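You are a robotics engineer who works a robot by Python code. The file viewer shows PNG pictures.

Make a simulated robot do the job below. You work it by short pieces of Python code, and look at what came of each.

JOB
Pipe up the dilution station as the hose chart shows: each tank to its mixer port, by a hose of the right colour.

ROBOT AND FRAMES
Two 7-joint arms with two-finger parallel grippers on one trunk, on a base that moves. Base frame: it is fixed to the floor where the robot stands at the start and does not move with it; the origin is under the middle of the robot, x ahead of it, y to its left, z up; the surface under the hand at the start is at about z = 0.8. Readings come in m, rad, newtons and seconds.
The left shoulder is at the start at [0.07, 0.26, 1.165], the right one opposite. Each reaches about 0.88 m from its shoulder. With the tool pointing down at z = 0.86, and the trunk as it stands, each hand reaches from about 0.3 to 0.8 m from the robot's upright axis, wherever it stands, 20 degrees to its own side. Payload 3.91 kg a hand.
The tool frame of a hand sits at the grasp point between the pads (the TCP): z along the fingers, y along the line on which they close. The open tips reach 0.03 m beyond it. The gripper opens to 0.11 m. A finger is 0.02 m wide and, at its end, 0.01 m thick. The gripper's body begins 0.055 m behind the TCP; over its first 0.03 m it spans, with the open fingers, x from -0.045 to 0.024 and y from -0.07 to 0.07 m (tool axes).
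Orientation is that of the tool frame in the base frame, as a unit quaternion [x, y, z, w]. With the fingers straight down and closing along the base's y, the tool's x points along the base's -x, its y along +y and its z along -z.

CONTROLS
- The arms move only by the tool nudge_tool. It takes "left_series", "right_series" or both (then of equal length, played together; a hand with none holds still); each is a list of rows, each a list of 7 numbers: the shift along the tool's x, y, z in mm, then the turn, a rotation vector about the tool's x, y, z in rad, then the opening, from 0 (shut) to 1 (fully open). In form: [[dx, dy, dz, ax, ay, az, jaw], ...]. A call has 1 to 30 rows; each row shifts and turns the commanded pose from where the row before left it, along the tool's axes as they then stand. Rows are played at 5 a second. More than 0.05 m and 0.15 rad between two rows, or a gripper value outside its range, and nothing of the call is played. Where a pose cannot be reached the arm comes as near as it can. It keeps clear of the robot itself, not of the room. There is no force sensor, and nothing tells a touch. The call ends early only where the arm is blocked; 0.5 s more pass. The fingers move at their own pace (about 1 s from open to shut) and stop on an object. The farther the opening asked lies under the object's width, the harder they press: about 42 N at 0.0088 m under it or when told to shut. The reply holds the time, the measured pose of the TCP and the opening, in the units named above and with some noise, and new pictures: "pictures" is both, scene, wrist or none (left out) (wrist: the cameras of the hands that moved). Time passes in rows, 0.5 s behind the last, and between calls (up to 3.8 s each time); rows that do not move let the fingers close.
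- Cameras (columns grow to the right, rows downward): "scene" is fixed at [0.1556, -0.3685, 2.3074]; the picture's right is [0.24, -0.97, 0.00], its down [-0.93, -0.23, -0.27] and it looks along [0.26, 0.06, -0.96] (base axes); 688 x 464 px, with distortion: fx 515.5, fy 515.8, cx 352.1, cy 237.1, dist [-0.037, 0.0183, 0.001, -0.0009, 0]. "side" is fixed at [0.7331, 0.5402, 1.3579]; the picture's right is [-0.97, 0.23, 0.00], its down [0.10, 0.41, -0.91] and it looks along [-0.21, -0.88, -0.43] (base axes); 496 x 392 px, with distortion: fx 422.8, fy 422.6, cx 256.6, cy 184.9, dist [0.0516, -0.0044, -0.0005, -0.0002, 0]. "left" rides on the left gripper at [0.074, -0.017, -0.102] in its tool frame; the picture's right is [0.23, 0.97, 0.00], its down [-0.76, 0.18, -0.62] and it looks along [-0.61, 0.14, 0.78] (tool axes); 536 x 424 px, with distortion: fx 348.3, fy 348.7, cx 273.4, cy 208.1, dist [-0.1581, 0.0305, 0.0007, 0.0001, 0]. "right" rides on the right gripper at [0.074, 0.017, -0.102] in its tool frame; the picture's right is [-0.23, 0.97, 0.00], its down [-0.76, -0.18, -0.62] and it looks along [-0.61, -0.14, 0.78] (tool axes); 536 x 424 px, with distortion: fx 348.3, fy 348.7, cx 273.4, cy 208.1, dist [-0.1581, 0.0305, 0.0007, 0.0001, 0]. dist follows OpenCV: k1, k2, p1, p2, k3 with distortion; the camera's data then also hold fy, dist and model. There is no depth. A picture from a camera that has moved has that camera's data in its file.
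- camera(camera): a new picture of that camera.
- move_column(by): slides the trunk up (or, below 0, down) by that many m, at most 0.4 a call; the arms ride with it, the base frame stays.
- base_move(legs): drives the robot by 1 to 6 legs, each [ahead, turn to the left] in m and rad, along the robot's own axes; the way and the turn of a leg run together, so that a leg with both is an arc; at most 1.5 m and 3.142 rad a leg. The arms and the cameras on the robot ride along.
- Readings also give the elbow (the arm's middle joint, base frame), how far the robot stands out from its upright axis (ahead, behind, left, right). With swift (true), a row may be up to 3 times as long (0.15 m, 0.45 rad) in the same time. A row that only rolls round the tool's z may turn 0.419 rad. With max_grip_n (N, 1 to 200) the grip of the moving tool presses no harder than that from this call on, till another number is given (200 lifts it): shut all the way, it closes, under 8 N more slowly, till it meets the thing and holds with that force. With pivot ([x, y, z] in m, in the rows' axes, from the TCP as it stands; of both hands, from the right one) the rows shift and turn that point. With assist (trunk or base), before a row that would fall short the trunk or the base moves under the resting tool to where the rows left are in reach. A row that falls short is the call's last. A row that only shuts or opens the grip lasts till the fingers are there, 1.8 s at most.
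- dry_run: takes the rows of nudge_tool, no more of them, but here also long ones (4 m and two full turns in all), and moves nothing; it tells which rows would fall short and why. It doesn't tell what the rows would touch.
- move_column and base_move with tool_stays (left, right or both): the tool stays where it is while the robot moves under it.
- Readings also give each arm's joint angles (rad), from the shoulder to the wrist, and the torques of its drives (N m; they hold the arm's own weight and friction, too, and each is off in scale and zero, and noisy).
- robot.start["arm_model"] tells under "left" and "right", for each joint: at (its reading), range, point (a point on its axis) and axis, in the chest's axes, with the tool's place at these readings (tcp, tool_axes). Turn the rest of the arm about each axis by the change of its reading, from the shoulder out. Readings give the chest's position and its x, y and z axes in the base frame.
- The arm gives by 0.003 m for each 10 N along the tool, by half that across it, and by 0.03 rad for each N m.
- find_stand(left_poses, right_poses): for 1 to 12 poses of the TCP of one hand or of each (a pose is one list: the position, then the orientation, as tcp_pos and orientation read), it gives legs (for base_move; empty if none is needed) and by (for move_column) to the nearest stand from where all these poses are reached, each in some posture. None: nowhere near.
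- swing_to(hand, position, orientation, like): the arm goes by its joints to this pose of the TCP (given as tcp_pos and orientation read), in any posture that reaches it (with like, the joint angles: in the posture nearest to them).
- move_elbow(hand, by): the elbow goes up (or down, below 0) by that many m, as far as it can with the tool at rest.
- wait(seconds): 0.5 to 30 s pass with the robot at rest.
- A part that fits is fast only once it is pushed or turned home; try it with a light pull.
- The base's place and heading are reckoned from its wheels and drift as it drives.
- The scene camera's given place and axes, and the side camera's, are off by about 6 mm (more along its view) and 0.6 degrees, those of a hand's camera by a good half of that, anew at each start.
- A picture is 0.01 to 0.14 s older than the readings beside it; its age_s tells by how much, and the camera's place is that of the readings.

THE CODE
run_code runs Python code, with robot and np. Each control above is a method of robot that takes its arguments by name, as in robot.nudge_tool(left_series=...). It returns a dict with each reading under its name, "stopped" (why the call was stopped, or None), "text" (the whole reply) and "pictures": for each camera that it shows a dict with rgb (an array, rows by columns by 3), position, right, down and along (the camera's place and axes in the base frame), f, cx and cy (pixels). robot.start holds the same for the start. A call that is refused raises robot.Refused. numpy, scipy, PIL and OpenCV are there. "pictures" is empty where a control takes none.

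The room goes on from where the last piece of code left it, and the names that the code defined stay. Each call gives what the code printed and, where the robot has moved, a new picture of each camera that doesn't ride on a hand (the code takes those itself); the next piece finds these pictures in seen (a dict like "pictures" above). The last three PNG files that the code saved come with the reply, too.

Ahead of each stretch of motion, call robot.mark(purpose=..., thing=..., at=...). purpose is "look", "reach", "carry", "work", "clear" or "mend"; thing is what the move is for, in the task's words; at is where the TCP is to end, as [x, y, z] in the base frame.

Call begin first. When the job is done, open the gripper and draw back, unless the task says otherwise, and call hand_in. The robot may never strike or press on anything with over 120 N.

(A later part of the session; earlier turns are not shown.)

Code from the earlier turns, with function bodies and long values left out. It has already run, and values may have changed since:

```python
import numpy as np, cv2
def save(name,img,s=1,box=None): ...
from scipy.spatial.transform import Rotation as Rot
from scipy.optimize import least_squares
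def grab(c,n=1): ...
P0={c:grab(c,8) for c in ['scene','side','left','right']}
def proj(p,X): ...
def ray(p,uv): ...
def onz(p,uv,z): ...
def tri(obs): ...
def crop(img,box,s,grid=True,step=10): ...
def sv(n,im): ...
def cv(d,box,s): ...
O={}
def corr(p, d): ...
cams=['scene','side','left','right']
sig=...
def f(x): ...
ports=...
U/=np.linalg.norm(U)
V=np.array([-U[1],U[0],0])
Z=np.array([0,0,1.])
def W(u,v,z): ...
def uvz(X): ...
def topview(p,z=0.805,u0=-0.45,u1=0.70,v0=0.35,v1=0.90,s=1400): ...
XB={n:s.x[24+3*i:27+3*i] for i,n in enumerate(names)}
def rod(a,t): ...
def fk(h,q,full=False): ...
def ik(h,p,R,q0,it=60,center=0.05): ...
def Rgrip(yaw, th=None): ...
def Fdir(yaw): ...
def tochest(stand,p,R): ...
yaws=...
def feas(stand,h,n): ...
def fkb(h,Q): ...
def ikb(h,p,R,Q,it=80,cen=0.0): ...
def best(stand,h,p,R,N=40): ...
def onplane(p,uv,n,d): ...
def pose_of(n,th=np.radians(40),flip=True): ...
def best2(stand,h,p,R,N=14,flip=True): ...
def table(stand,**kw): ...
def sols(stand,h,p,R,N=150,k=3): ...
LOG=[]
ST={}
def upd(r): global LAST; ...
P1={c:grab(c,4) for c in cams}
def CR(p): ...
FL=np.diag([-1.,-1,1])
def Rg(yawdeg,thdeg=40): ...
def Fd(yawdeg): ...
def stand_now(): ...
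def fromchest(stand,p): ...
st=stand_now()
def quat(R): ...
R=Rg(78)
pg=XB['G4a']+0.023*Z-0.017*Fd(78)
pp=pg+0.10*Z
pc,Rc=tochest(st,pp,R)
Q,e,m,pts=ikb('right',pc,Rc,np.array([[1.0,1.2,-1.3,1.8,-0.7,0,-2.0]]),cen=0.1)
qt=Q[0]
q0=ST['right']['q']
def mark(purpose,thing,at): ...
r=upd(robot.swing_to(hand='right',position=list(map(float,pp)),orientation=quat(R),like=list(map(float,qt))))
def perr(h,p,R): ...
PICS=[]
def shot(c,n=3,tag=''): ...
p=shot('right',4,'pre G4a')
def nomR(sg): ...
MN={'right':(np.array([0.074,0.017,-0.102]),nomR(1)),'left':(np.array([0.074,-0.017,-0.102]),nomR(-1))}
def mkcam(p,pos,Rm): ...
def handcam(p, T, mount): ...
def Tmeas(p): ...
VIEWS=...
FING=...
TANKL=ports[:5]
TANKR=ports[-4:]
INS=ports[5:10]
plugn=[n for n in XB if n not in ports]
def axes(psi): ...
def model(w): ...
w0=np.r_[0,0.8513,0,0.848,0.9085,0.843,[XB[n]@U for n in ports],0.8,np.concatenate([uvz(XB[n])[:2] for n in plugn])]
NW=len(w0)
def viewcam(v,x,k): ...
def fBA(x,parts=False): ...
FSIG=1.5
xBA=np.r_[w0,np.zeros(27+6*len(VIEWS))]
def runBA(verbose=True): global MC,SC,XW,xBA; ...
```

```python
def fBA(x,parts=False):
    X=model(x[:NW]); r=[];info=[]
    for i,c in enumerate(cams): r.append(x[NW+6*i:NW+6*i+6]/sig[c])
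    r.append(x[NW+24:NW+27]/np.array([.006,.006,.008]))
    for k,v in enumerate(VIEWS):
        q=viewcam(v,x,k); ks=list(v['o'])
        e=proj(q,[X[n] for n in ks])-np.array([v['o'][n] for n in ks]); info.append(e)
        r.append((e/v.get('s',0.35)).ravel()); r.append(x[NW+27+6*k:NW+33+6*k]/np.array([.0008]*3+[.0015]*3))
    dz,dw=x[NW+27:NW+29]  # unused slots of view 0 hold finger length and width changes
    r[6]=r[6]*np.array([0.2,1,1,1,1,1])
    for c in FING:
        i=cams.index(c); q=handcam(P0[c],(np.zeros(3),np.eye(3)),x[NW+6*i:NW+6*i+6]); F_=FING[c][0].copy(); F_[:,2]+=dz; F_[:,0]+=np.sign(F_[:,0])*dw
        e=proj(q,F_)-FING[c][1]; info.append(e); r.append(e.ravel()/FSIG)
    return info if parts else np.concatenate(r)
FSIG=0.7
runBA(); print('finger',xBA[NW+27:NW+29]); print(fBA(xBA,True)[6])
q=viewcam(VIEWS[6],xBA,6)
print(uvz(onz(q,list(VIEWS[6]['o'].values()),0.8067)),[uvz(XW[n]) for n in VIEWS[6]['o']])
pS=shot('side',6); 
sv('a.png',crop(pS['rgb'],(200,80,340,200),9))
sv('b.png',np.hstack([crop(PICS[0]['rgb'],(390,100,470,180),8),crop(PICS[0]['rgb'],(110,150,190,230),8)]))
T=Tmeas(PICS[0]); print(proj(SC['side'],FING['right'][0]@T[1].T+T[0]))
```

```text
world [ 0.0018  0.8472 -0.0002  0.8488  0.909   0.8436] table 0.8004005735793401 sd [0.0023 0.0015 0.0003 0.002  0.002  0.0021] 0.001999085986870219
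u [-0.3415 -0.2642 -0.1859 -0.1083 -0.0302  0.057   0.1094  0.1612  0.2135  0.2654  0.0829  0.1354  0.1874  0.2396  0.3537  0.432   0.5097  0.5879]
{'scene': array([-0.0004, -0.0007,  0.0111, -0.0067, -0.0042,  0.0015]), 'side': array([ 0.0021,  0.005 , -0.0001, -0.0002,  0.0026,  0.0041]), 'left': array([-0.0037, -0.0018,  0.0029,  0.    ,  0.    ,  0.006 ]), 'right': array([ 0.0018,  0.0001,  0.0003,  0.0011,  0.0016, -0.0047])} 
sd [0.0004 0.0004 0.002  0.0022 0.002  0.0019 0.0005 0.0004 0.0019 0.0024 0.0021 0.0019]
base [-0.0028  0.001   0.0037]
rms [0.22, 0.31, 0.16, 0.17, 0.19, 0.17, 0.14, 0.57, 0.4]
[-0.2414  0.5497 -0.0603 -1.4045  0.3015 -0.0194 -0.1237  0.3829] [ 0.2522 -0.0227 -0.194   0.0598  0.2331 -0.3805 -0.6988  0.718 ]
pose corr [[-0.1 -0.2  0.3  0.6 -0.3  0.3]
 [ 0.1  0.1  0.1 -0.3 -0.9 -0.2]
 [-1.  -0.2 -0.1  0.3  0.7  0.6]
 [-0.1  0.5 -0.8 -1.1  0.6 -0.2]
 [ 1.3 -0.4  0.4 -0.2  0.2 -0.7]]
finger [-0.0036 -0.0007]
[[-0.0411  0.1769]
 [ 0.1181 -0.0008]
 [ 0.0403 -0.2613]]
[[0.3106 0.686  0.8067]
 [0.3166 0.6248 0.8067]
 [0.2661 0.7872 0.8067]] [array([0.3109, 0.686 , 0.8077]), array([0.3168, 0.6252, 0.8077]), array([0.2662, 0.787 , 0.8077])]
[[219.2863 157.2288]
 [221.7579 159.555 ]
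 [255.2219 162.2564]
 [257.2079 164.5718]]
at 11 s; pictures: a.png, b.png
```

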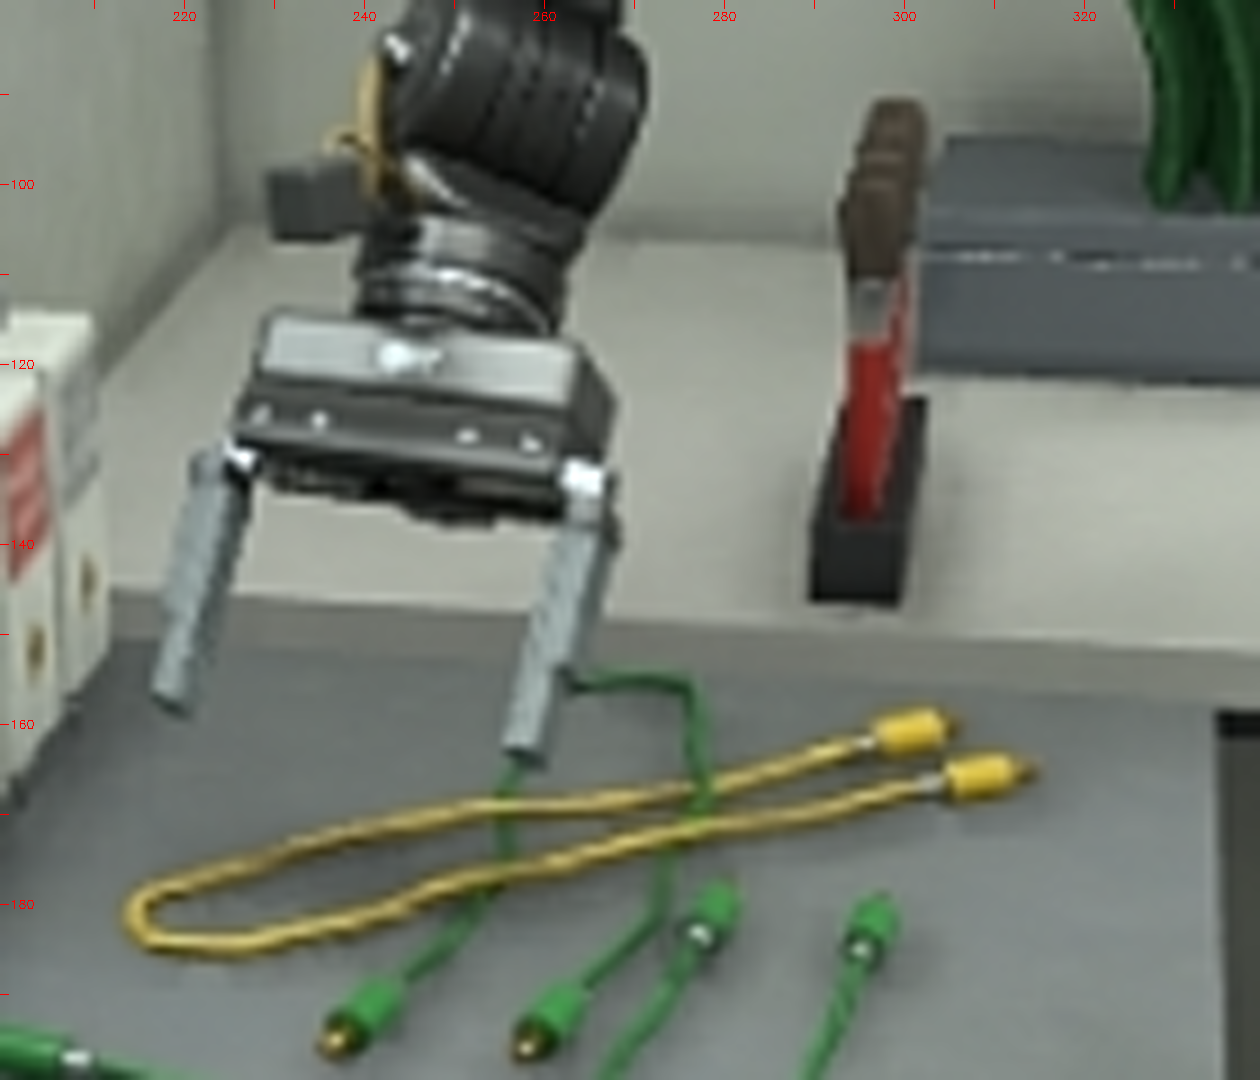

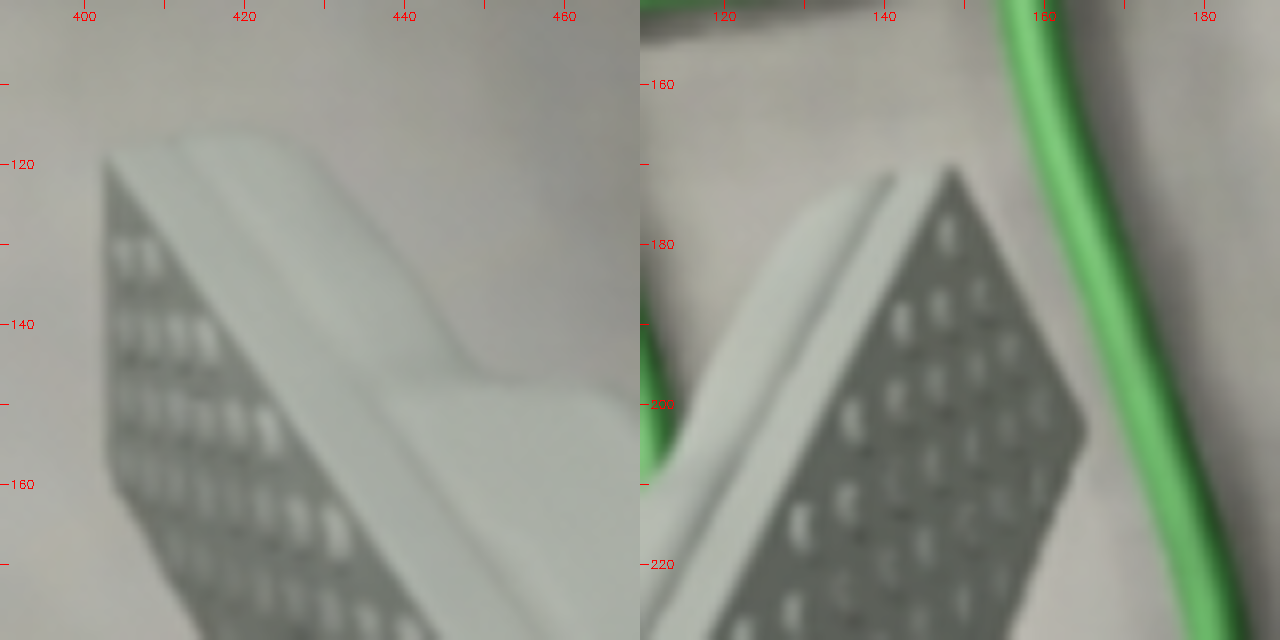

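```python
from scipy.ndimage import map_coordinates, gaussian_filter
DIM={'G':dict(rs=.00725,Ls=.026,rt=.0036,Lt=.0135,rf=.0042,Lf=.0085),'Y':dict(rs=.0085,Ls=.026,rt=.0036,Lt=.0135,rf=.0046,Lf=.0085),'B':dict(rs=.008,Ls=.026,rt=.0036,Lt=.0135,rf=.0044,Lf=.0085)}
def getlab(p):
    if 'lab' not in p: p['lab']=cv2.cvtColor(p['rgb'].astype(np.float32)/255,cv2.COLOR_RGB2Lab)
    return p['lab']
def contour(C,Oc,a,D):
    w=(C-Oc); sc=w@a; w=w-sc*a; d=np.linalg.norm(w); e1=w/d; e2=np.cross(a,e1)
    P=[];Tn=[];K=[]
    def side(s0,s1,r,n,k):
        ph=np.arccos(r/d)
        for sg in(1,-1):
            for s_ in np.linspace(s0,s1,n): P.append(Oc+s_*a+r*(np.cos(ph)*e1+sg*np.sin(ph)*e2)); Tn.append(a); K.append(k)
    def rim(s_,r,far,lats,k):
        for l in lats:
            th=np.arcsin(l); c=np.cos(th)*(-1 if far else 1)
            P.append(Oc+s_*a+r*(c*e1+l*e2)); Tn.append(np.cos(th)*e2-l*e1*(-1 if far else 1)); K.append(k)
    h=D['Ls']/2
    side(-h+.002,h-.002,D['rs'],12,0); side(h+.003,h+D['Lt']-.004,D['rt'],5,1); side(-h-D['Lf']+.002,-h-.003,D['rf'],2,2)
    fr=FARF if FARF is not None else sc>h; bk=FARB if FARB is not None else sc<-h
    rim(h,D['rs'],fr,[-.8,-.72,-.64,.64,.72,.8]+([-.3,-.15,0,.15,.3] if not fr else []),3)
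    rim(-h,D['rs'],bk,[-.82,-.75,-.68,.68,.75,.82]+([-.3,-.15,0,.15,.3] if not bk else []),4)
    v=(Oc+(h+D['Lt'])*a-C); v/=np.linalg.norm(v); n=a-(a@v)*v; n/=np.linalg.norm(n); rr=D['rt']*0.6
    for l in [-.25,-.12,0,.12,.25]: P.append(Oc+(h+D['Lt']-rr)*a+rr*n+l*D['rt']*e2); Tn.append(e2); K.append(5)
    rim(-h-D['Lf'],D['rf'],False,[-.4,-.2,0,.2,.4],6)
    return np.array(P),np.array(Tn),np.array(K)
FARF=FARB=None
def edges(cam,lab,P,Tn,rad,wl=0.6):
    x=proj(cam,P); t=proj(cam,P+1e-4*Tn)-x; t/=np.linalg.norm(t,axis=1,keepdims=True); n=np.c_[-t[:,1],t[:,0]]
    s_=np.arange(-rad-1,rad+1.01,0.25); pts=x[:,None]+s_[None,:,None]*n[:,None]
    prof=np.stack([map_coordinates(lab[...,c],[pts[...,1],pts[...,0]],order=3,mode='nearest') for c in range(3)],-1)*np.array([wl,1,1])
    g=np.linalg.norm(prof[:,8:]-prof[:,:-8],axis=2); sm=s_[4:-4]
    j=np.argmax(g*np.exp(-0.5*(sm/(rad*0.9))**2),1); off=[];gm=[]
    for i in range(len(P)):
        k=j[i]
        while 0<k<len(sm)-1 and g[i,k+1]>g[i,k]: k+=1
        while 0<k<len(sm)-1 and g[i,k-1]>g[i,k]: k-=1
        o=sm[k]
        if 0<k<len(sm)-1:
            den=g[i,k-1]-2*g[i,k]+g[i,k+1]
            if den<0: o+=0.25*0.5*(g[i,k-1]-g[i,k+1])/den
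        off.append(o); gm.append(g[i,k])
    inside=(x[:,0]>2)&(x[:,0]<lab.shape[1]-3)&(x[:,1]>2)&(x[:,1]<lab.shape[0]-3)
    return x+np.array(off)[:,None]*n,n,np.array(gm)*inside
def hidden(cam,P,T,op):
    # finger boxes in the tool frame
    if T is None: return np.zeros(len(P),bool)
    o=(cam['position']-T[0])@T[1]; Pt=(P-T[0])@T[1]; d=Pt-o; hid=np.zeros(len(P),bool)
    for sg in(1,-1):
        ys=sorted([sg*(op/2-0.0008),sg*(op/2+0.014)]); lo=np.array([-.0102,ys[0],-.06]); hi=np.array([.0102,ys[1],.0272])
        t0=(lo-o)/d; t1=(hi-o)/d; tn=np.minimum(t0,t1).max(1); tf=np.maximum(t0,t1).min(1)
        hid|=(tn<tf)&(tn<1.03)
    return hid
def fitplug(cam,p,O0,yaw,col,pitch=0,sz=0.0003,sp=0.5,dims=(),T=None,op=0,rads=(8,5,3,2,2),z0=None):
    global FARF,FARB
    lab=getlab(p); D=dict(DIM[col]); z0=O0[2] if z0 is None else z0
    def un(x):
        a=np.cos(np.radians(x[4]))*Fd(x[3])+np.sin(np.radians(x[4]))*Z; D2=dict(D)
        for i,k in enumerate(dims): D2[k]=x[5+i]*1e-3
        return x[:3]*1e-3,a,D2
    x=np.r_[O0*1e3,yaw,pitch,[D[k]*1e3 for k in dims]]
    for rad in rads:
        Oc,a,D2=un(x); sc=(cam['position']-Oc)@a; FARF=sc>D2['Ls']/2; FARB=sc<-D2['Ls']/2
        P,Tn,K=contour(cam['position'],Oc,a,D2); e,n,g=edges(cam,lab,P,Tn,rad); w=np.clip(g/12,0,1)*~hidden(cam,P,T,op)*(g>4)
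        def ff(x):
            Oc,a,D2=un(x); P,_,_=contour(cam['position'],Oc,a,D2)
            return np.r_[w*((proj(cam,P)-e)*n).sum(1)/0.4,(x[2]-z0*1e3)/(sz*1e3),(x[4]-pitch)/sp]
        s=least_squares(ff,x,loss='cauchy',f_scale=max(1,rad/2)); x=s.x
    Oc,a,D2=un(x); P,Tn,K=contour(cam['position'],Oc,a,D2); FARF=FARB=None
    res=((proj(cam,P)-e)*n).sum(1)
    return dict(O=Oc,a=a,yaw=x[3],pitch=x[4],D=D2,px=proj(cam,P),e=e,w=w,K=K,res=res,rms=float(np.sqrt(np.median(res[w>0.3]**2))),tip=Oc+a*(D2['Ls']/2+D2['Lt']),col=col)
def overlay(p,fits,s=6,m=25,extra=None,box=None):
    allp=np.vstack([f_['px'] for f_ in fits]+([extra] if extra is not None else [])); H,Wd=p['rgb'].shape[:2]
    if box is None: box=(int(max(0,allp[:,0].min()-m)),int(max(0,allp[:,1].min()-m)),int(min(Wd,allp[:,0].max()+m)),int(min(H,allp[:,1].max()+m)))
    im=crop(p['rgb'],box,s)
    def P_(q): return (int(round((q[0]-box[0]+.5)*s)),int(round((q[1]-box[1]+.5)*s)))
    for f_ in fits:
        for q,e,w in zip(f_['px'],f_['e'],f_['w']):
            cv2.circle(im,P_(q),2,(255,0,0) if w>0 else (120,120,255),-1)
    if extra is not None:
        for q in extra: cv2.circle(im,P_(q),2,(255,0,255),-1)
    return im
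q=viewcam(VIEWS[6],xBA,6); fs=[]
for n in ['G4a','G4b','G2b']:
    f_=fitplug(q,PICS[0],XW[n],yaws[n],'G',dims=('rs','Ls','rt','Lt','rf','Lf')); fs.append(f_); print(n,uvz(f_['O']),f_['yaw'],f_['rms'],{k:round(v*1e3,2) for k,v in f_['D'].items()})
sv('a.png',overlay(PICS[0],fs,5))
```

```text
G4a [0.311  0.6858 0.8077] 74.51358188384454 0.06606947561563595 {'rs': np.float64(7.64), 'Ls': np.float64(25.51), 'rt': np.float64(3.47), 'Lt': np.float64(15.06), 'rf': np.float64(1.42), 'Lf': np.float64(9.37)}
G4b [0.3169 0.6252 0.8077] 77.75385918373713 0.1207617798929156 {'rs': np.float64(7.63), 'Ls': np.float64(26.08), 'rt': np.float64(1.65), 'Lt': np.float64(14.9), 'rf': np.float64(3.58), 'Lf': np.float64(9.0)}
code19:11: RuntimeWarning: invalid value encountered in arccos
  ph=np.arccos(r/d)
G2b [0.2663 0.7867 0.8077] -12.364552636181042 0.10844515235084642 {'rs': np.float64(7.66), 'Ls': np.float64(25.12), 'rt': np.float64(3.71), 'Lt': np.float64(15.36), 'rf': np.float64(2.06), 'Lf': np.float64(9.72)}
at 11 s; pictures: a.png
```

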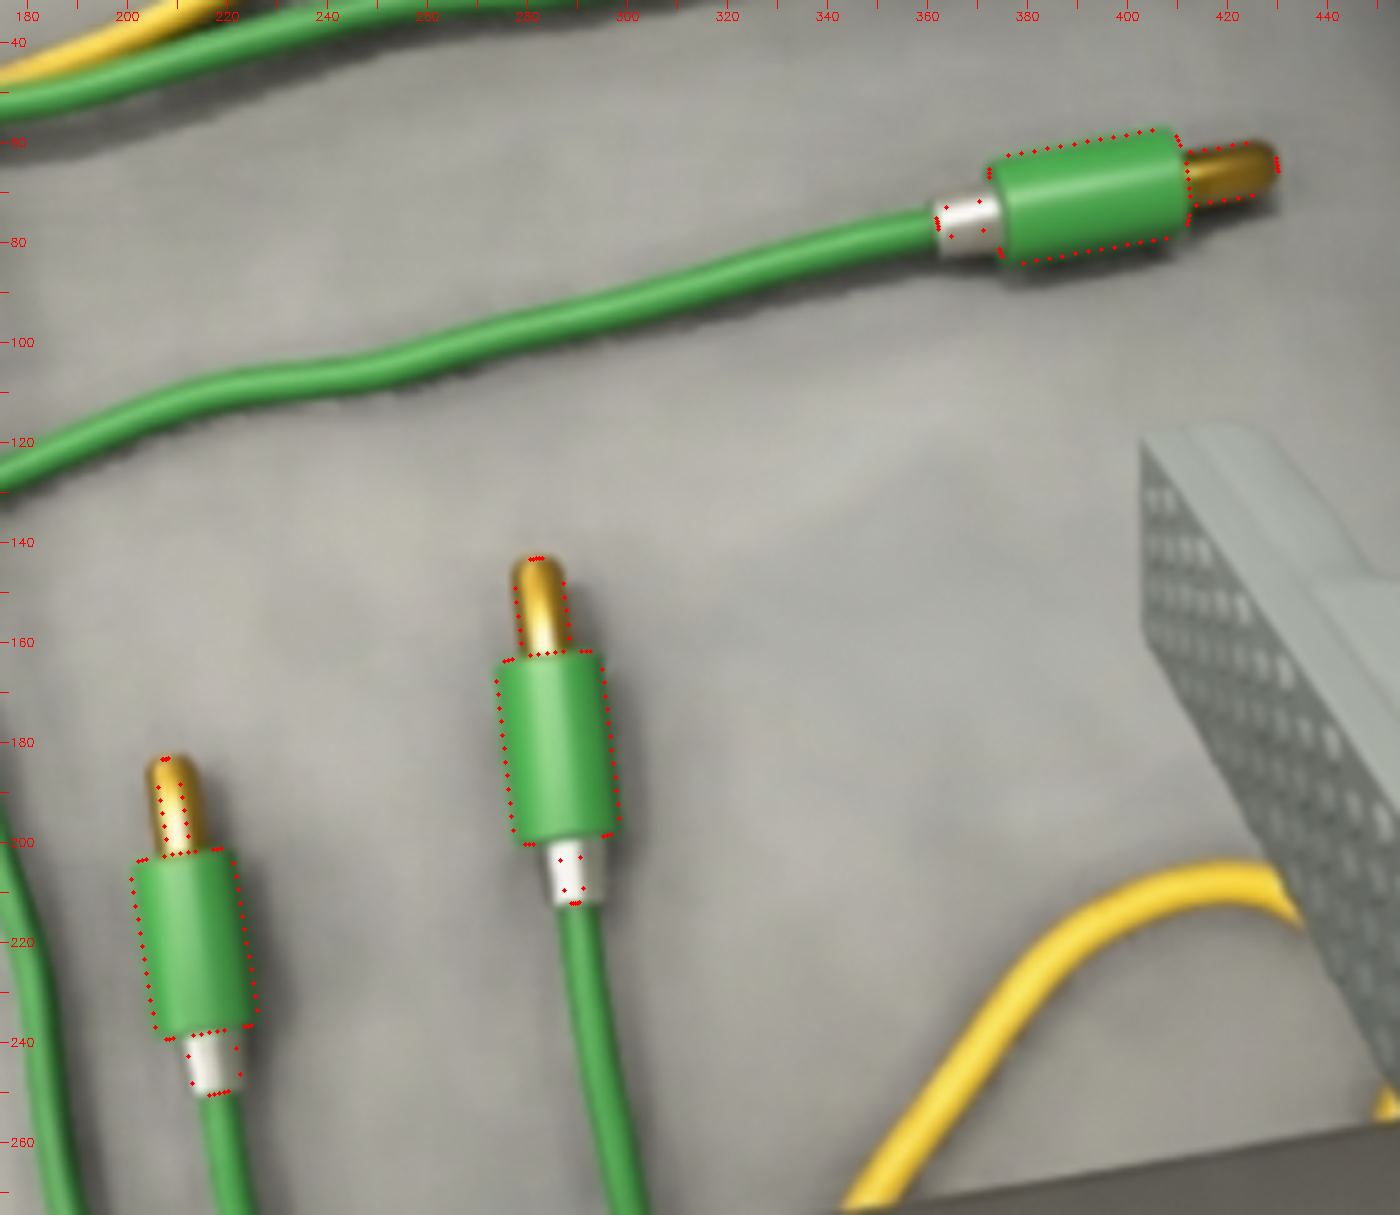

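```python
from scipy.spatial.transform import Slerp
from scipy.interpolate import PchipInterpolator
DIM['G']=dict(rs=.00765,Ls=.0258,rt=.0037,Lt=.015,rf=.0042,Lf=.0093)
DIM['Y']=dict(rs=.0088,Ls=.0258,rt=.0037,Lt=.015,rf=.0046,Lf=.0093)
DIM['B']=dict(rs=.0082,Ls=.0258,rt=.0037,Lt=.015,rf=.0044,Lf=.0093)
CMD={'right':[pp.copy(),R.copy(),1.0],'left':[ST['left']['p'].copy(),ST['left']['R'].copy(),1.0]}
def path(h,wps,vmax=0.04,wmax=0.13,nmin=2,rnd=0.03,jaws=None):
    # wps: list of (pos,R,jaw); corners are rounded, the speed eases in and out
    P=[CMD[h][0]]+[w[0] for w in wps]; Rs=[CMD[h][1]]+[w[1] for w in wps]; J=[w[2] for w in wps]
    L=[max(np.linalg.norm(P[i+1]-P[i])/vmax,Rot.from_matrix(Rs[i].T@Rs[i+1]).magnitude()/wmax,1e-3) for i in range(len(wps))]
    S=np.r_[0,np.cumsum(L)]; sl=Slerp(S,Rot.from_matrix(np.array(Rs))); P=np.array(P)
    def at(s_): 
        s_=np.clip(s_,0,S[-1]); return np.stack([np.interp(s_,S,P[:,k]) for k in range(3)],-1)
    n=max(nmin,int(np.ceil(S[-1]+1.5 if S[-1]>1.5 else S[-1]*1.5)))
    v=np.minimum(np.minimum(np.arange(n)+0.8,np.arange(n)[::-1]+0.6),1.9); s_=np.cumsum(v)/v.sum()*S[-1]; s_[-1]=S[-1]
    out=[]
    for x in s_:
        hw=min(rnd/vmax,x,S[-1]-x); pos=at(np.linspace(x-hw,x+hw,9)).mean(0)
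        out.append((pos,sl(min(x,S[-1])).as_matrix(),J[min(np.searchsorted(S,x-1e-9)-1,len(J)-1)]))
    return out
def torows(h,poses):
    p0,R0_=CMD[h][0],CMD[h][1]; rows=[]
    for p1,R1,j in poses:
        rows.append([float(v) for v in np.r_[(p1-p0)@R0_*1000,Rot.from_matrix(R0_.T@R1).as_rotvec(),j]]); p0,R0_=p1,R1
    return rows
def hold(h,n,j=None,last=None):
    b=CMD[h] if last is None else last
    return [(b[0],b[1],b[2] if j is None else j)]*n
def dry(**kw):
    r=robot.dry_run(**{h+'_series':torows(h,ps) for h,ps in kw.items()}); return r['text']
def go(grip=None,check=True,**kw):
    n=max(len(v) for v in kw.values())
    kw={h:v+[v[-1]]*(n-len(v)) for h,v in kw.items()}
    assert n<=30,n
    a={h+'_series':torows(h,ps) for h,ps in kw.items()}
    if check:
        t=robot.dry_run(**a)['text']
        if 'every row is in reach' not in t: raise Exception('DRY: '+t)
    if grip is not None: a['max_grip_n']=grip
    r=upd(robot.nudge_tool(**a))
    for h,ps in kw.items():
        CMD[h]=[ps[-1][0].copy(),ps[-1][1].copy(),ps[-1][2]]
        print(h,'n=%d'%n,'t=%.1f'%r['clock'],'at',uvz(ST[h]['p']),perr(h,*CMD[h][:2]),'open %.4f'%ST[h]['o'],'q',np.round(ST[h]['q'],2),'chest z',r['chest position'][2])
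    return r
ZG=0.8283; FW=0.016
f_=fs[0]; e=xBA[NW+27+36:NW+33+36]; T=Tmeas(PICS[0]); T=(T[0]+e[:3],T[1]@Rot.from_rotvec(e[3:]).as_matrix())
print('est-cmd',uvz(T[0]-CMD['right'][0]),Rot.from_matrix(CMD['right'][1].T@T[1]).as_rotvec())
tg=f_['O']-FW*Fd(f_['yaw']); tg[2]=ZG; d=T[0]-CMD['right'][0]; tg[:2]-=d[:2]
mark('reach','green hose plug (for PRE WASH tank)',tg)
ps=path('right',[(tg,Rg(f_['yaw']),0.32)],vmax=0.018); print(len(ps))
r=go(right=ps)
p=shot('right',4,'at G4a open'); pS=shot('side',4)
sv('a.png',crop(p['rgb'],(130,60,430,310),4)); sv('b.png',crop(pS['rgb'],(200,120,320,220),9))
```

```text
est-cmd [ 0.0003  0.0016 -0.0005] [0.0002 0.     0.0024]
8
right n=8 t=13.4 at [0.3261 0.6795 0.83  ] dp(uvz mm) [-0.1 -0.4  1.7] drot(tool) [ 0.001   0.0003 -0.0016] open 0.0348 q [ 0.87  1.01 -1.51  1.53 -0.57  0.23 -2.48] chest z 1.3154
at 13 s; pictures: scene, side, a.png, b.png
```

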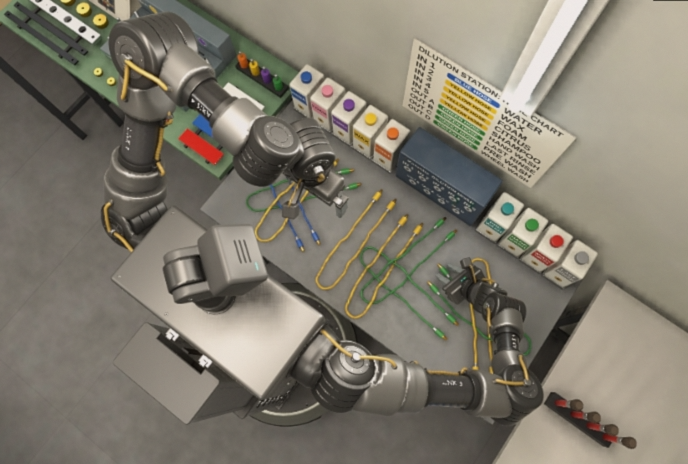

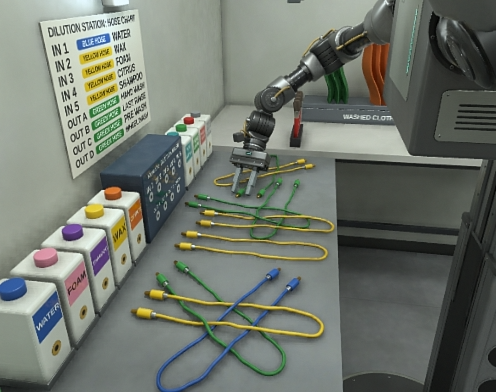

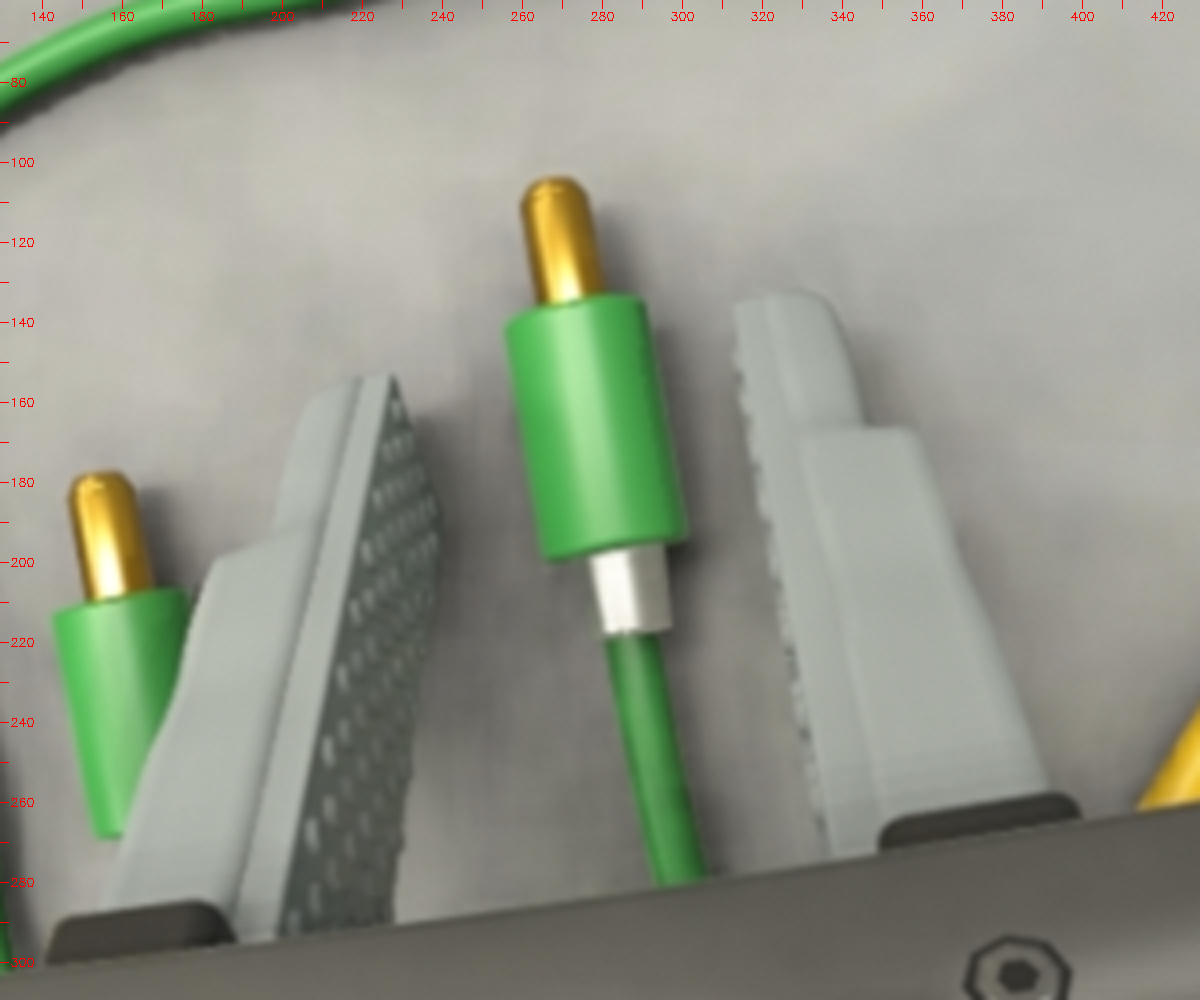

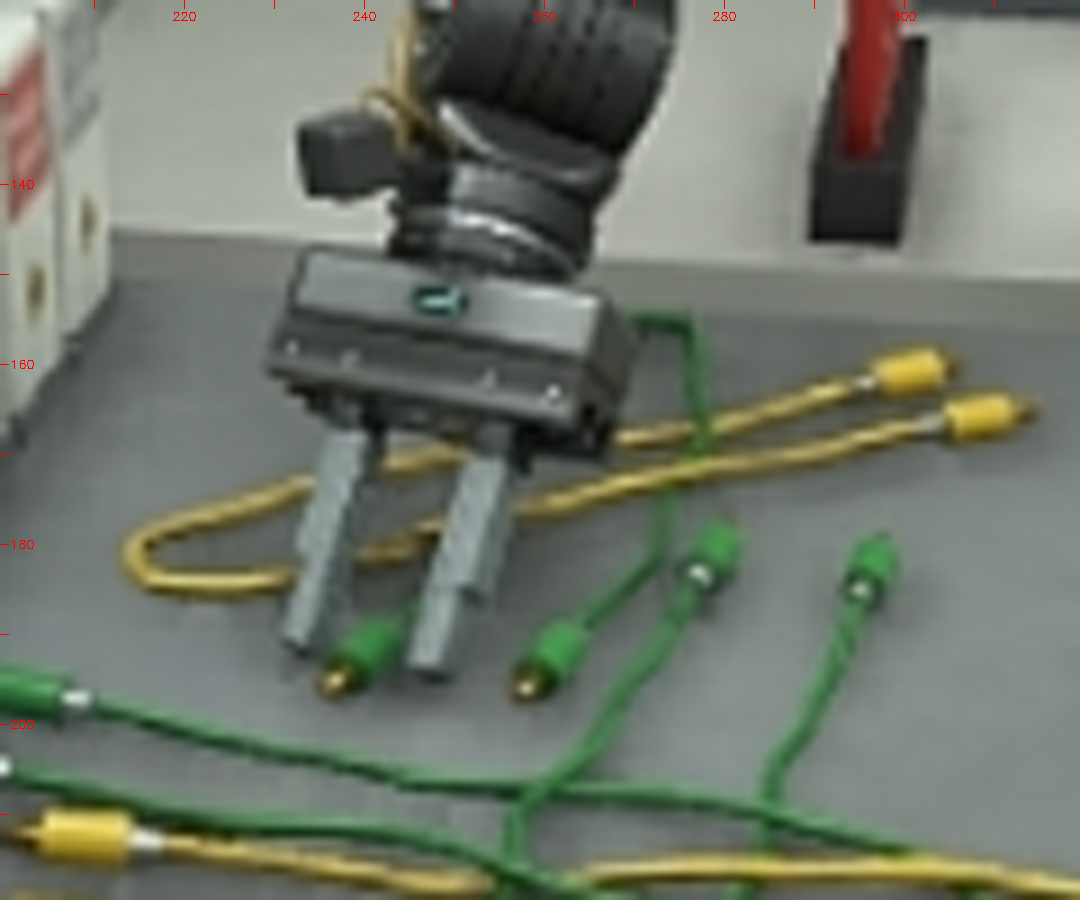

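```python
def camof(p):
    T=Tmeas(p); return handcam(p,T,MC[p['name']]),T
def inhand(f_,T,th=40):
    # plug centre relative to the TCP: forward, left, up of the levelled grip frame
    G=T[1]@Rg(0,th).T; o=(f_['O']-T[0])@G; a=f_['a']@G
    return np.array([o@V,-o@U,o[2]])*1e3,np.degrees(np.arctan2(-a@U,a@V)),np.degrees(np.arcsin(a[2]))
p=PICS[-2]; q,T=camof(p); print(uvz(T[0]))
fa=fitplug(q,p,f_['O'],f_['yaw'],'G',dims=('rs','Ls','rt','Lt','Lf'),T=T,op=p['open'],z0=0.8077); print(uvz(fa['O']),fa['yaw'],fa['rms'],{k:round(v*1e3,2) for k,v in fa['D'].items()},inhand(fa,T))
fa2=fitplug(q,p,f_['O'],f_['yaw'],'G',T=T,op=p['open'],z0=0.8077,sz=0.01); print(uvz(fa2['O']),fa2['yaw'],fa2['rms'],inhand(fa2,T))
fb=fitplug(q,p,fs[1]['O'],fs[1]['yaw'],'G',T=T,op=p['open'],z0=0.8077); print(uvz(fb['O']),uvz(fs[1]['O']),fb['yaw'],fb['rms'])
F_=np.array([[s1*.0093,s2*p['open']/2,.0264] for s1 in(1,-1) for s2 in(1,-1)])@T[1].T+T[0]
sv('a.png',overlay(p,[fa,fb],5,extra=proj(q,F_)))
print(uvz(F_))
```

```text
[0.3258 0.6792 0.8288]
[0.3112 0.6845 0.8077] 74.63071611538972 0.07211199969692082 {'rs': np.float64(7.75), 'Ls': np.float64(25.3), 'rt': np.float64(3.62), 'Lt': np.float64(15.46), 'rf': 4.2, 'Lf': np.float64(9.31)} (array([ 15.4596,  -1.3029, -21.0596]), np.float64(0.06609295911222607), np.float64(-0.05704175732807309))
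[0.3111 0.6845 0.8071] 74.58112604053228 0.2304964935049593 (array([ 15.5716,  -1.275 , -21.6879]), np.float64(0.01801515390586176), np.float64(1.9714698241195652))
[0.317  0.6242 0.808 ] [0.3169 0.6252 0.8077] 76.14497877742183 0.14221892613187487
[[0.3072 0.7024 0.8145]
 [0.2979 0.6688 0.8145]
 [0.3209 0.6986 0.8025]
 [0.3117 0.665  0.8026]]
at 13 s; pictures: a.png
```

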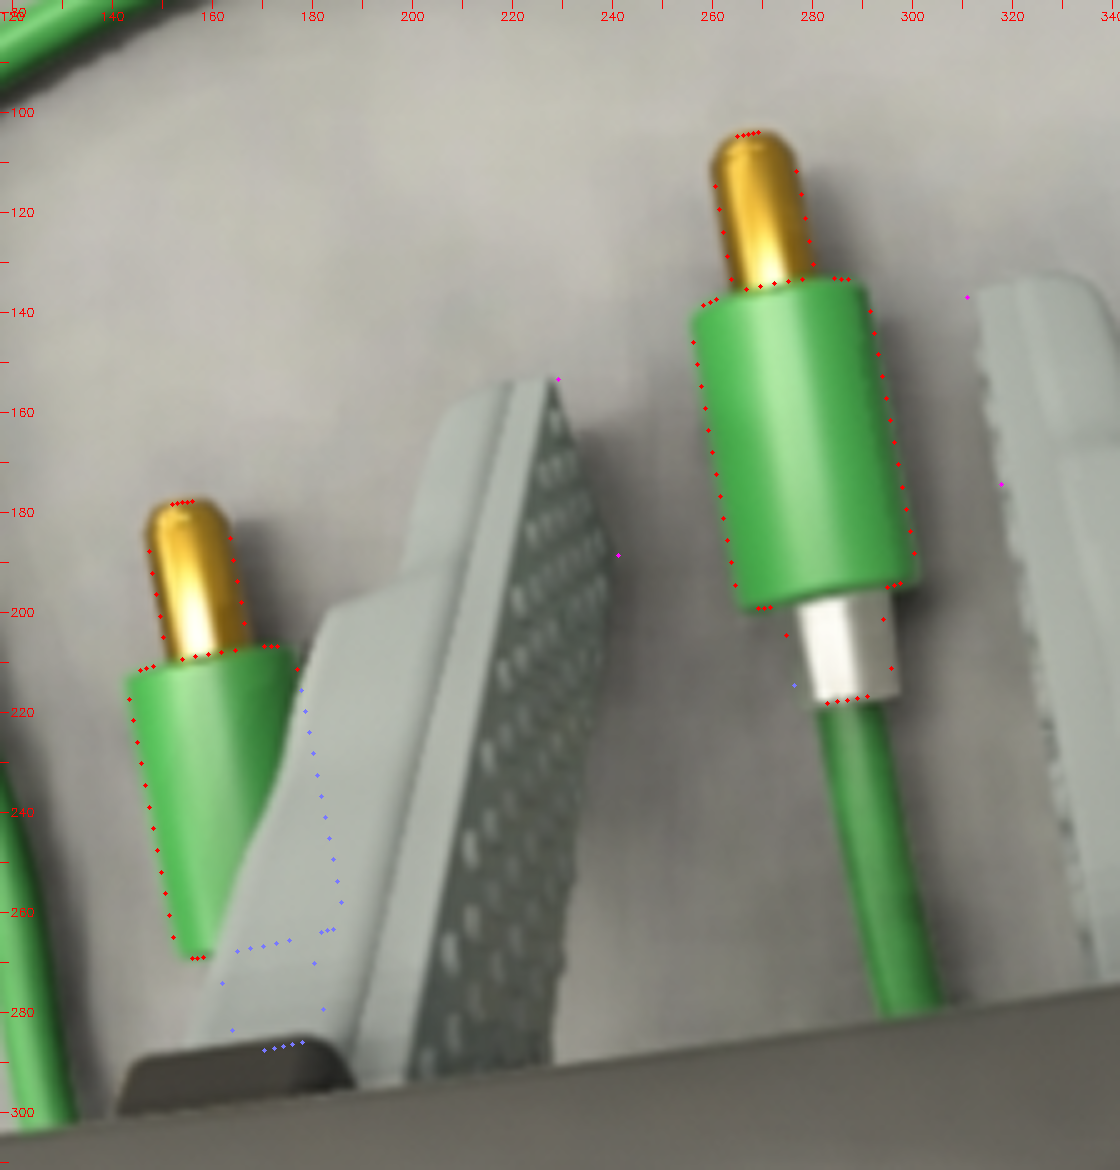

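```python
DIM['G']=dict(rs=.00775,Ls=.0254,rt=.00365,Lt=.0154,rf=.004,Lf=.0093)
mark('reach','green hose plug (for PRE WASH tank)',CMD['right'][0])
r=go(right=hold('right',1,0.0),grip=40)
p=shot('right',3,'G4a closed'); q,T=camof(p)
fa=fitplug(q,p,fa['O'],fa['yaw'],'G',T=T,op=p['open'],z0=T[0][2]-0.0211); print(uvz(fa['O']),fa['rms'],inhand(fa,T))
im1=overlay(p,[fa],4,m=40)
ih=inhand(fa,T)[0]/1e3
def standoff(port,ih,gap,col='G',th=40):
    D=DIM[col]; return XW[port]-V*(gap+D['Lt']+D['Ls']/2+ih[0])+U*ih[1]-Z*ih[2]
tg=standoff('PRE',ih,0.022)
mark('carry','green hose plug to the PRE WASH tank port',tg)
c=CMD['right']
ps=path('right',[(c[0]+0.035*Z,c[1],0),(tg-0.025*V+0.004*Z,Rg(0),0),(tg,Rg(0),0)],vmax=0.025,wmax=0.12); print(len(ps))
r=go(right=ps)
p=shot('right',4,'standoff PRE'); pS=shot('side',4)
sv('a.png',im1); sv('b.png',crop(p['rgb'],(0,0,536,310),3)); sv('c.png',crop(pS['rgb'],(170,110,300,220),9))
```

```text
right n=1 t=14.2 at [0.3266 0.6793 0.83  ] dp(uvz mm) [ 0.4 -0.7  1.7] drot(tool) [ 0.001   0.0003 -0.0016] open 0.0140 q [ 0.87  1.01 -1.51  1.52 -0.57  0.24 -2.48] chest z 1.3154
[0.3108 0.6834 0.8071] 0.14502812766894133 (array([ 16.1316,  -0.1885, -21.6868]), np.float64(1.3767135063161586), np.float64(0.1967420162014359))
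15
right n=15 t=17.7 at [0.3523 0.7795 0.8706] dp(uvz mm) [ 0.2 -1.9  0.1] drot(tool) [-0.0008 -0.0035 -0.0005] open 0.0140 q [ 0.79  0.93 -1.31  1.73 -0.44 -0.78 -1.41] chest z 1.3144
at 18 s; pictures: scene, side, a.png, b.png, c.png
```

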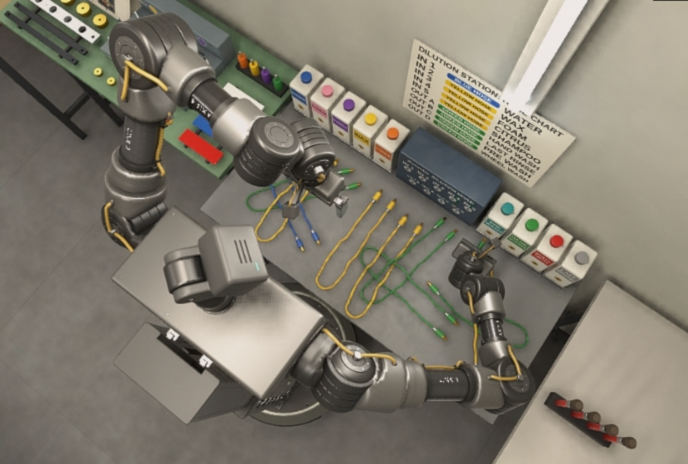

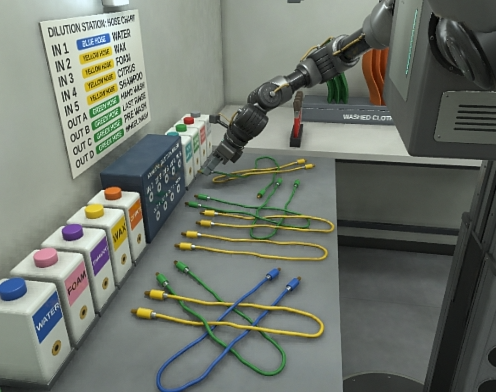

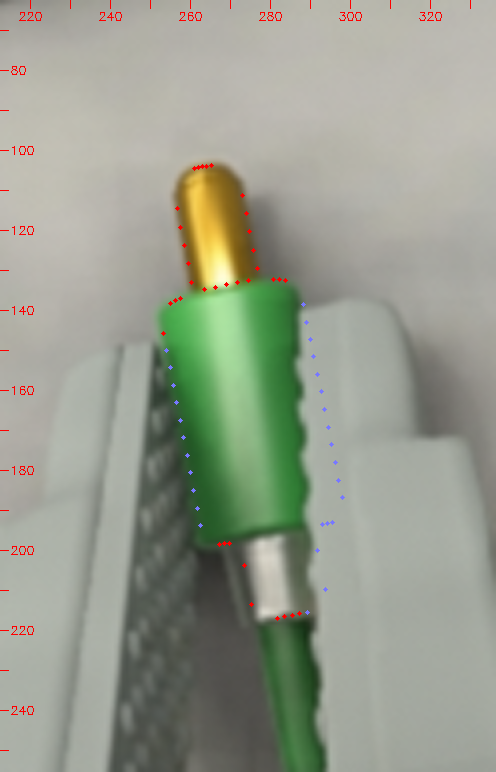

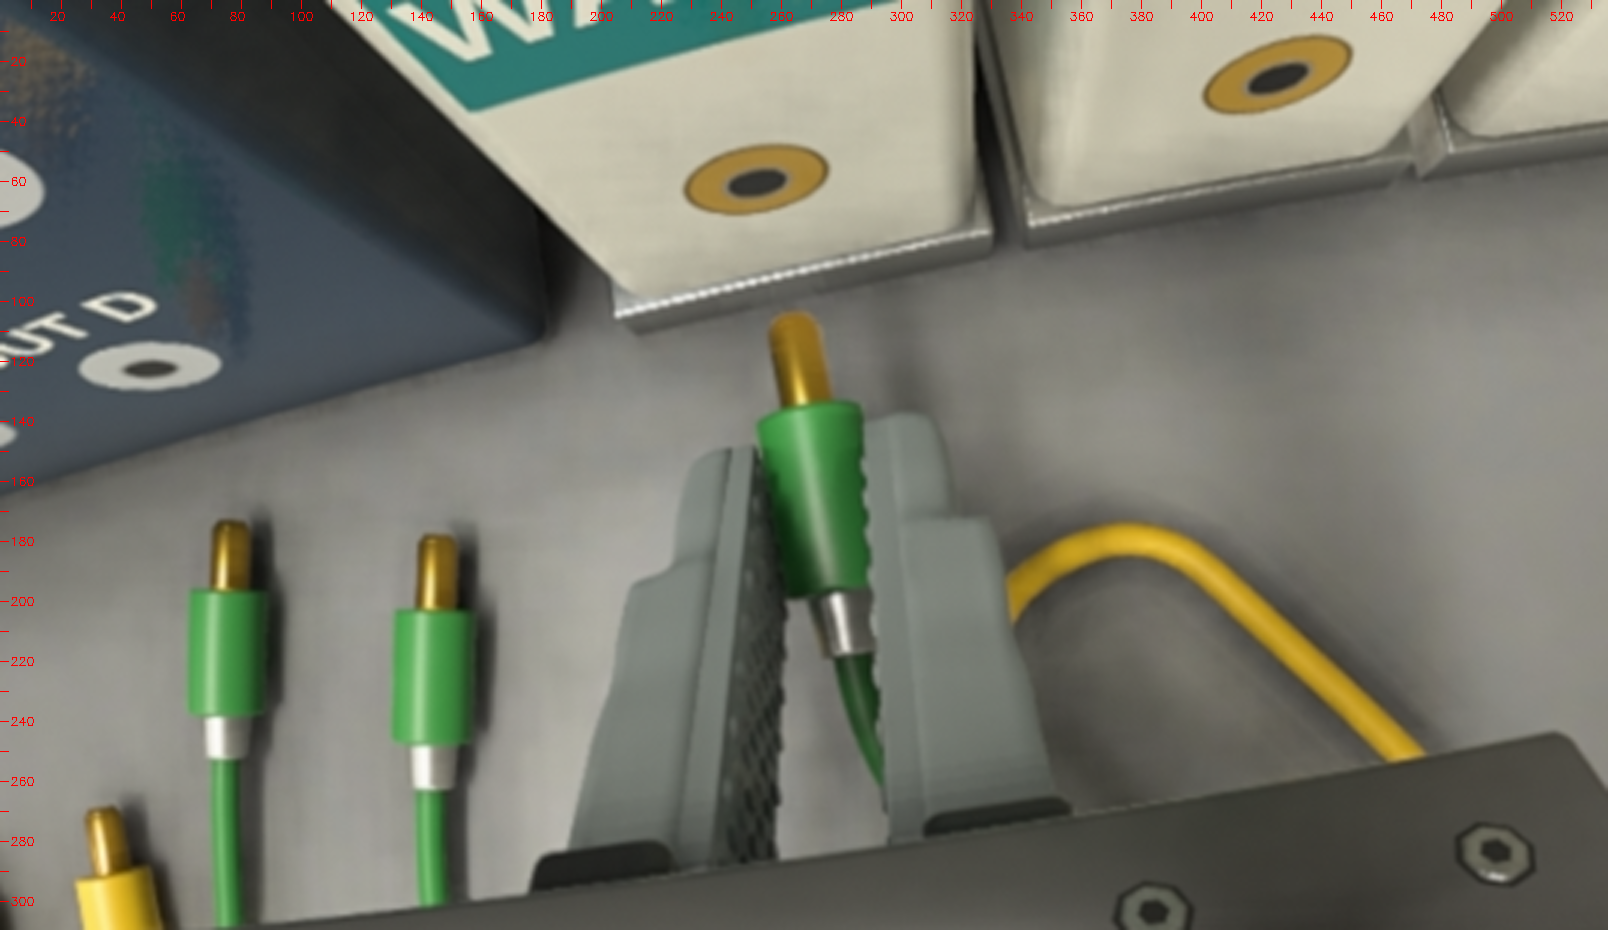

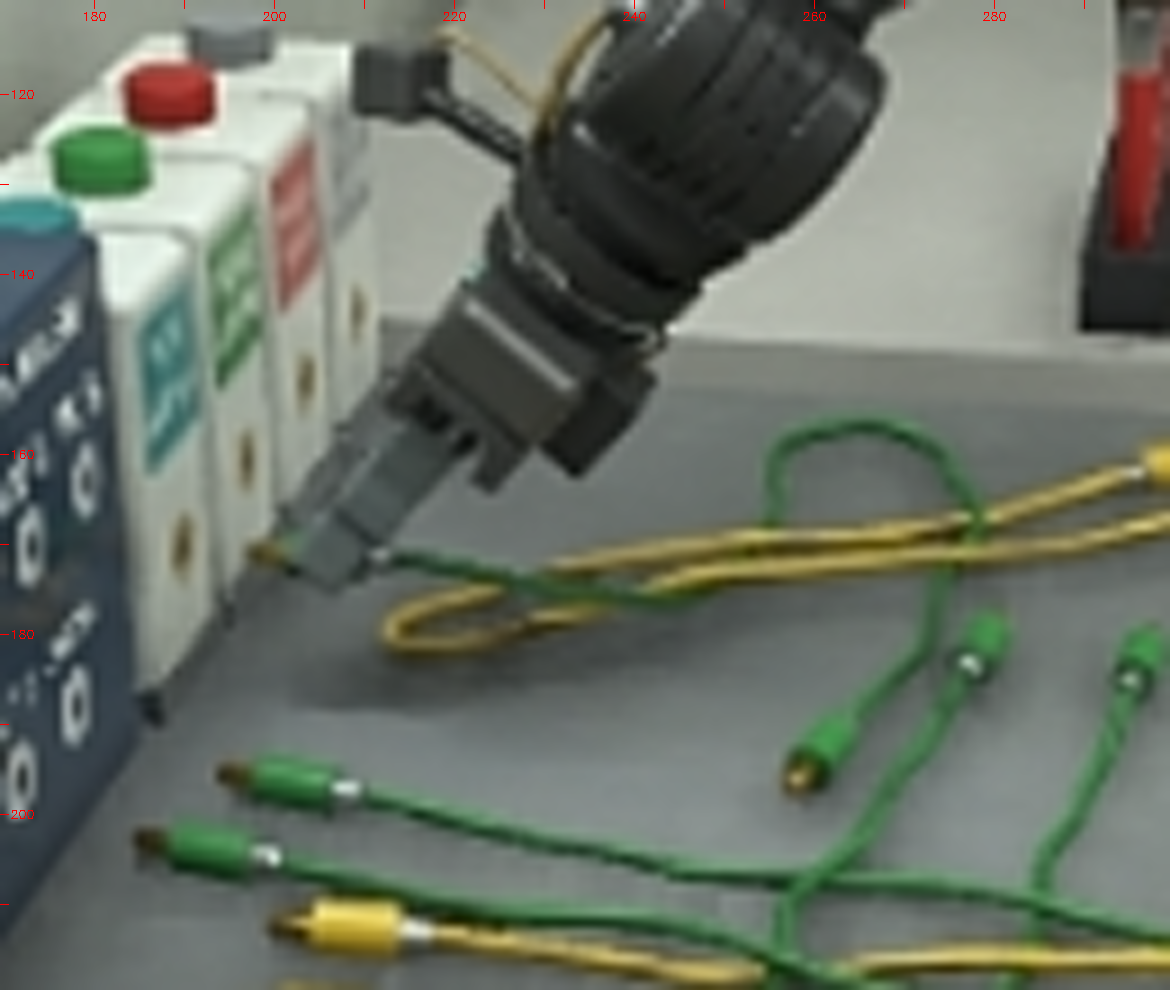

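```python
RING={'tank':[0.0115,0.0048],'mix':[0.0125,0.0048]}
def kind(n): return 'tank' if n in TANKL+TANKR else 'mix'
def fitport(cam,p,n,rads=(6,4,2.5,2),X=None,nth=40):
    lab=getlab(p); Uu,Vv=axes(xBA[0]); X=XW[n] if X is None else X
    th=np.linspace(0,2*np.pi,nth,endpoint=False); dirs=np.cos(th)[:,None]*Uu+np.sin(th)[:,None]*Z; Tn=-np.sin(th)[:,None]*Uu+np.cos(th)[:,None]*Z
    x=np.array([0,0,RING[kind(n)][0]*1e3])
    def pts(x): return X+(x[0]*Uu+x[1]*Z+x[2]*dirs)*1e-3
    # start from the darkest blob near the prediction
    c=proj(cam,X)[0]; H,Wd=lab.shape[:2]
    if not(5<c[0]<Wd-5 and 3<c[1]<H-3): return None
    best=None
    for du in np.arange(-5,5.1,1):
        for dz in np.arange(-7,7.1,1):
            o=X+(du*Uu+dz*Z)*1e-3; a=proj(cam,o+0.0025*dirs[::4]); b=proj(cam,o+0.0085*dirs[::4])
            sc=map_coordinates(lab[...,0],[b[:,1],b[:,0]],order=1,mode='nearest').mean()-map_coordinates(lab[...,0],[a[:,1],a[:,0]],order=1,mode='nearest').mean()
            if best is None or sc>best[0]: best=(sc,du,dz)
    x[:2]=best[1:]
    for rad in rads[2:]+rads[-1:]:
        e,nn,g=edges(cam,lab,pts(x),Tn,rad,wl=1.0); w=np.clip(g/12,0,1)*(g>5)
        s=least_squares(lambda x:np.r_[w*((proj(cam,pts(x))-e)*nn).sum(1)/0.3,(x[2]-RING[kind(n)][0]*1e3)/2],x,loss='cauchy'); x=s.x
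    res=((proj(cam,pts(x))-e)*nn).sum(1); Xc=X+(x[0]*Uu+x[1]*Z)*1e-3
    good=(w>0.5)&(np.abs(res)<0.6)
    return dict(n=n,X=Xc,d=x,c=proj(cam,Xc)[0],px=proj(cam,pts(x)),e=e,nn=nn,w=w*good,dirs=dirs,good=good.mean(),rms=float(np.sqrt(np.mean(res[good]**2))) if good.any() else 9,score=best[0])
p=PICS[-2]; q,T=camof(p); pf=[]
for n in ports:
    g=fitport(q,p,n)
    if g: print(n,np.round(g['d'],2),g['good'],g['rms'],g['score']); pf.append(g)
fa=fitplug(q,p,T[0]+0.016*V-0.0215*Z,0,'G',T=T,op=p['open'],z0=T[0][2]-0.0213); print(uvz(fa['O']),fa['rms'],inhand(fa,T),'tip',uvz(fa['tip']),'port',uvz(pf[-2]['X']))
fg=[fitplug(q,p,XW[n],-12,'G',z0=0.808) for n in ['G2a','G2b']]
for n,g in zip(['G2a','G2b'],fg): print(n,uvz(g['O']),uvz(XW[n]),g['yaw'])
sv('a.png',overlay(p,pf+[fa]+fg,3))
```

```text
OUTD [-5.65 -5.03 12.57] 1.0 0.14416701018790154 45.131023
PRE [-2.09 -4.66 11.36] 1.0 0.09753251003720878 34.6079
HAND [ 0.11 -4.59 11.36] 1.0 0.0824818803770524 38.742996
[0.3523 0.7958 0.8486] 0.14758484444859157 (array([ 15.8142,   0.3525, -20.9754]), np.float64(0.06543092628915023), np.float64(0.5766166106974686)) tip [0.3523 0.8239 0.8488] port [0.3501 0.8476 0.8442]
G2a [0.2178 0.7962 0.8082] [0.2176 0.8008 0.8077] -10.318861722689636
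G2b [0.2653 0.7834 0.808 ] [0.2662 0.787  0.8077] -10.86619954919513
at 18 s; pictures: a.png
```

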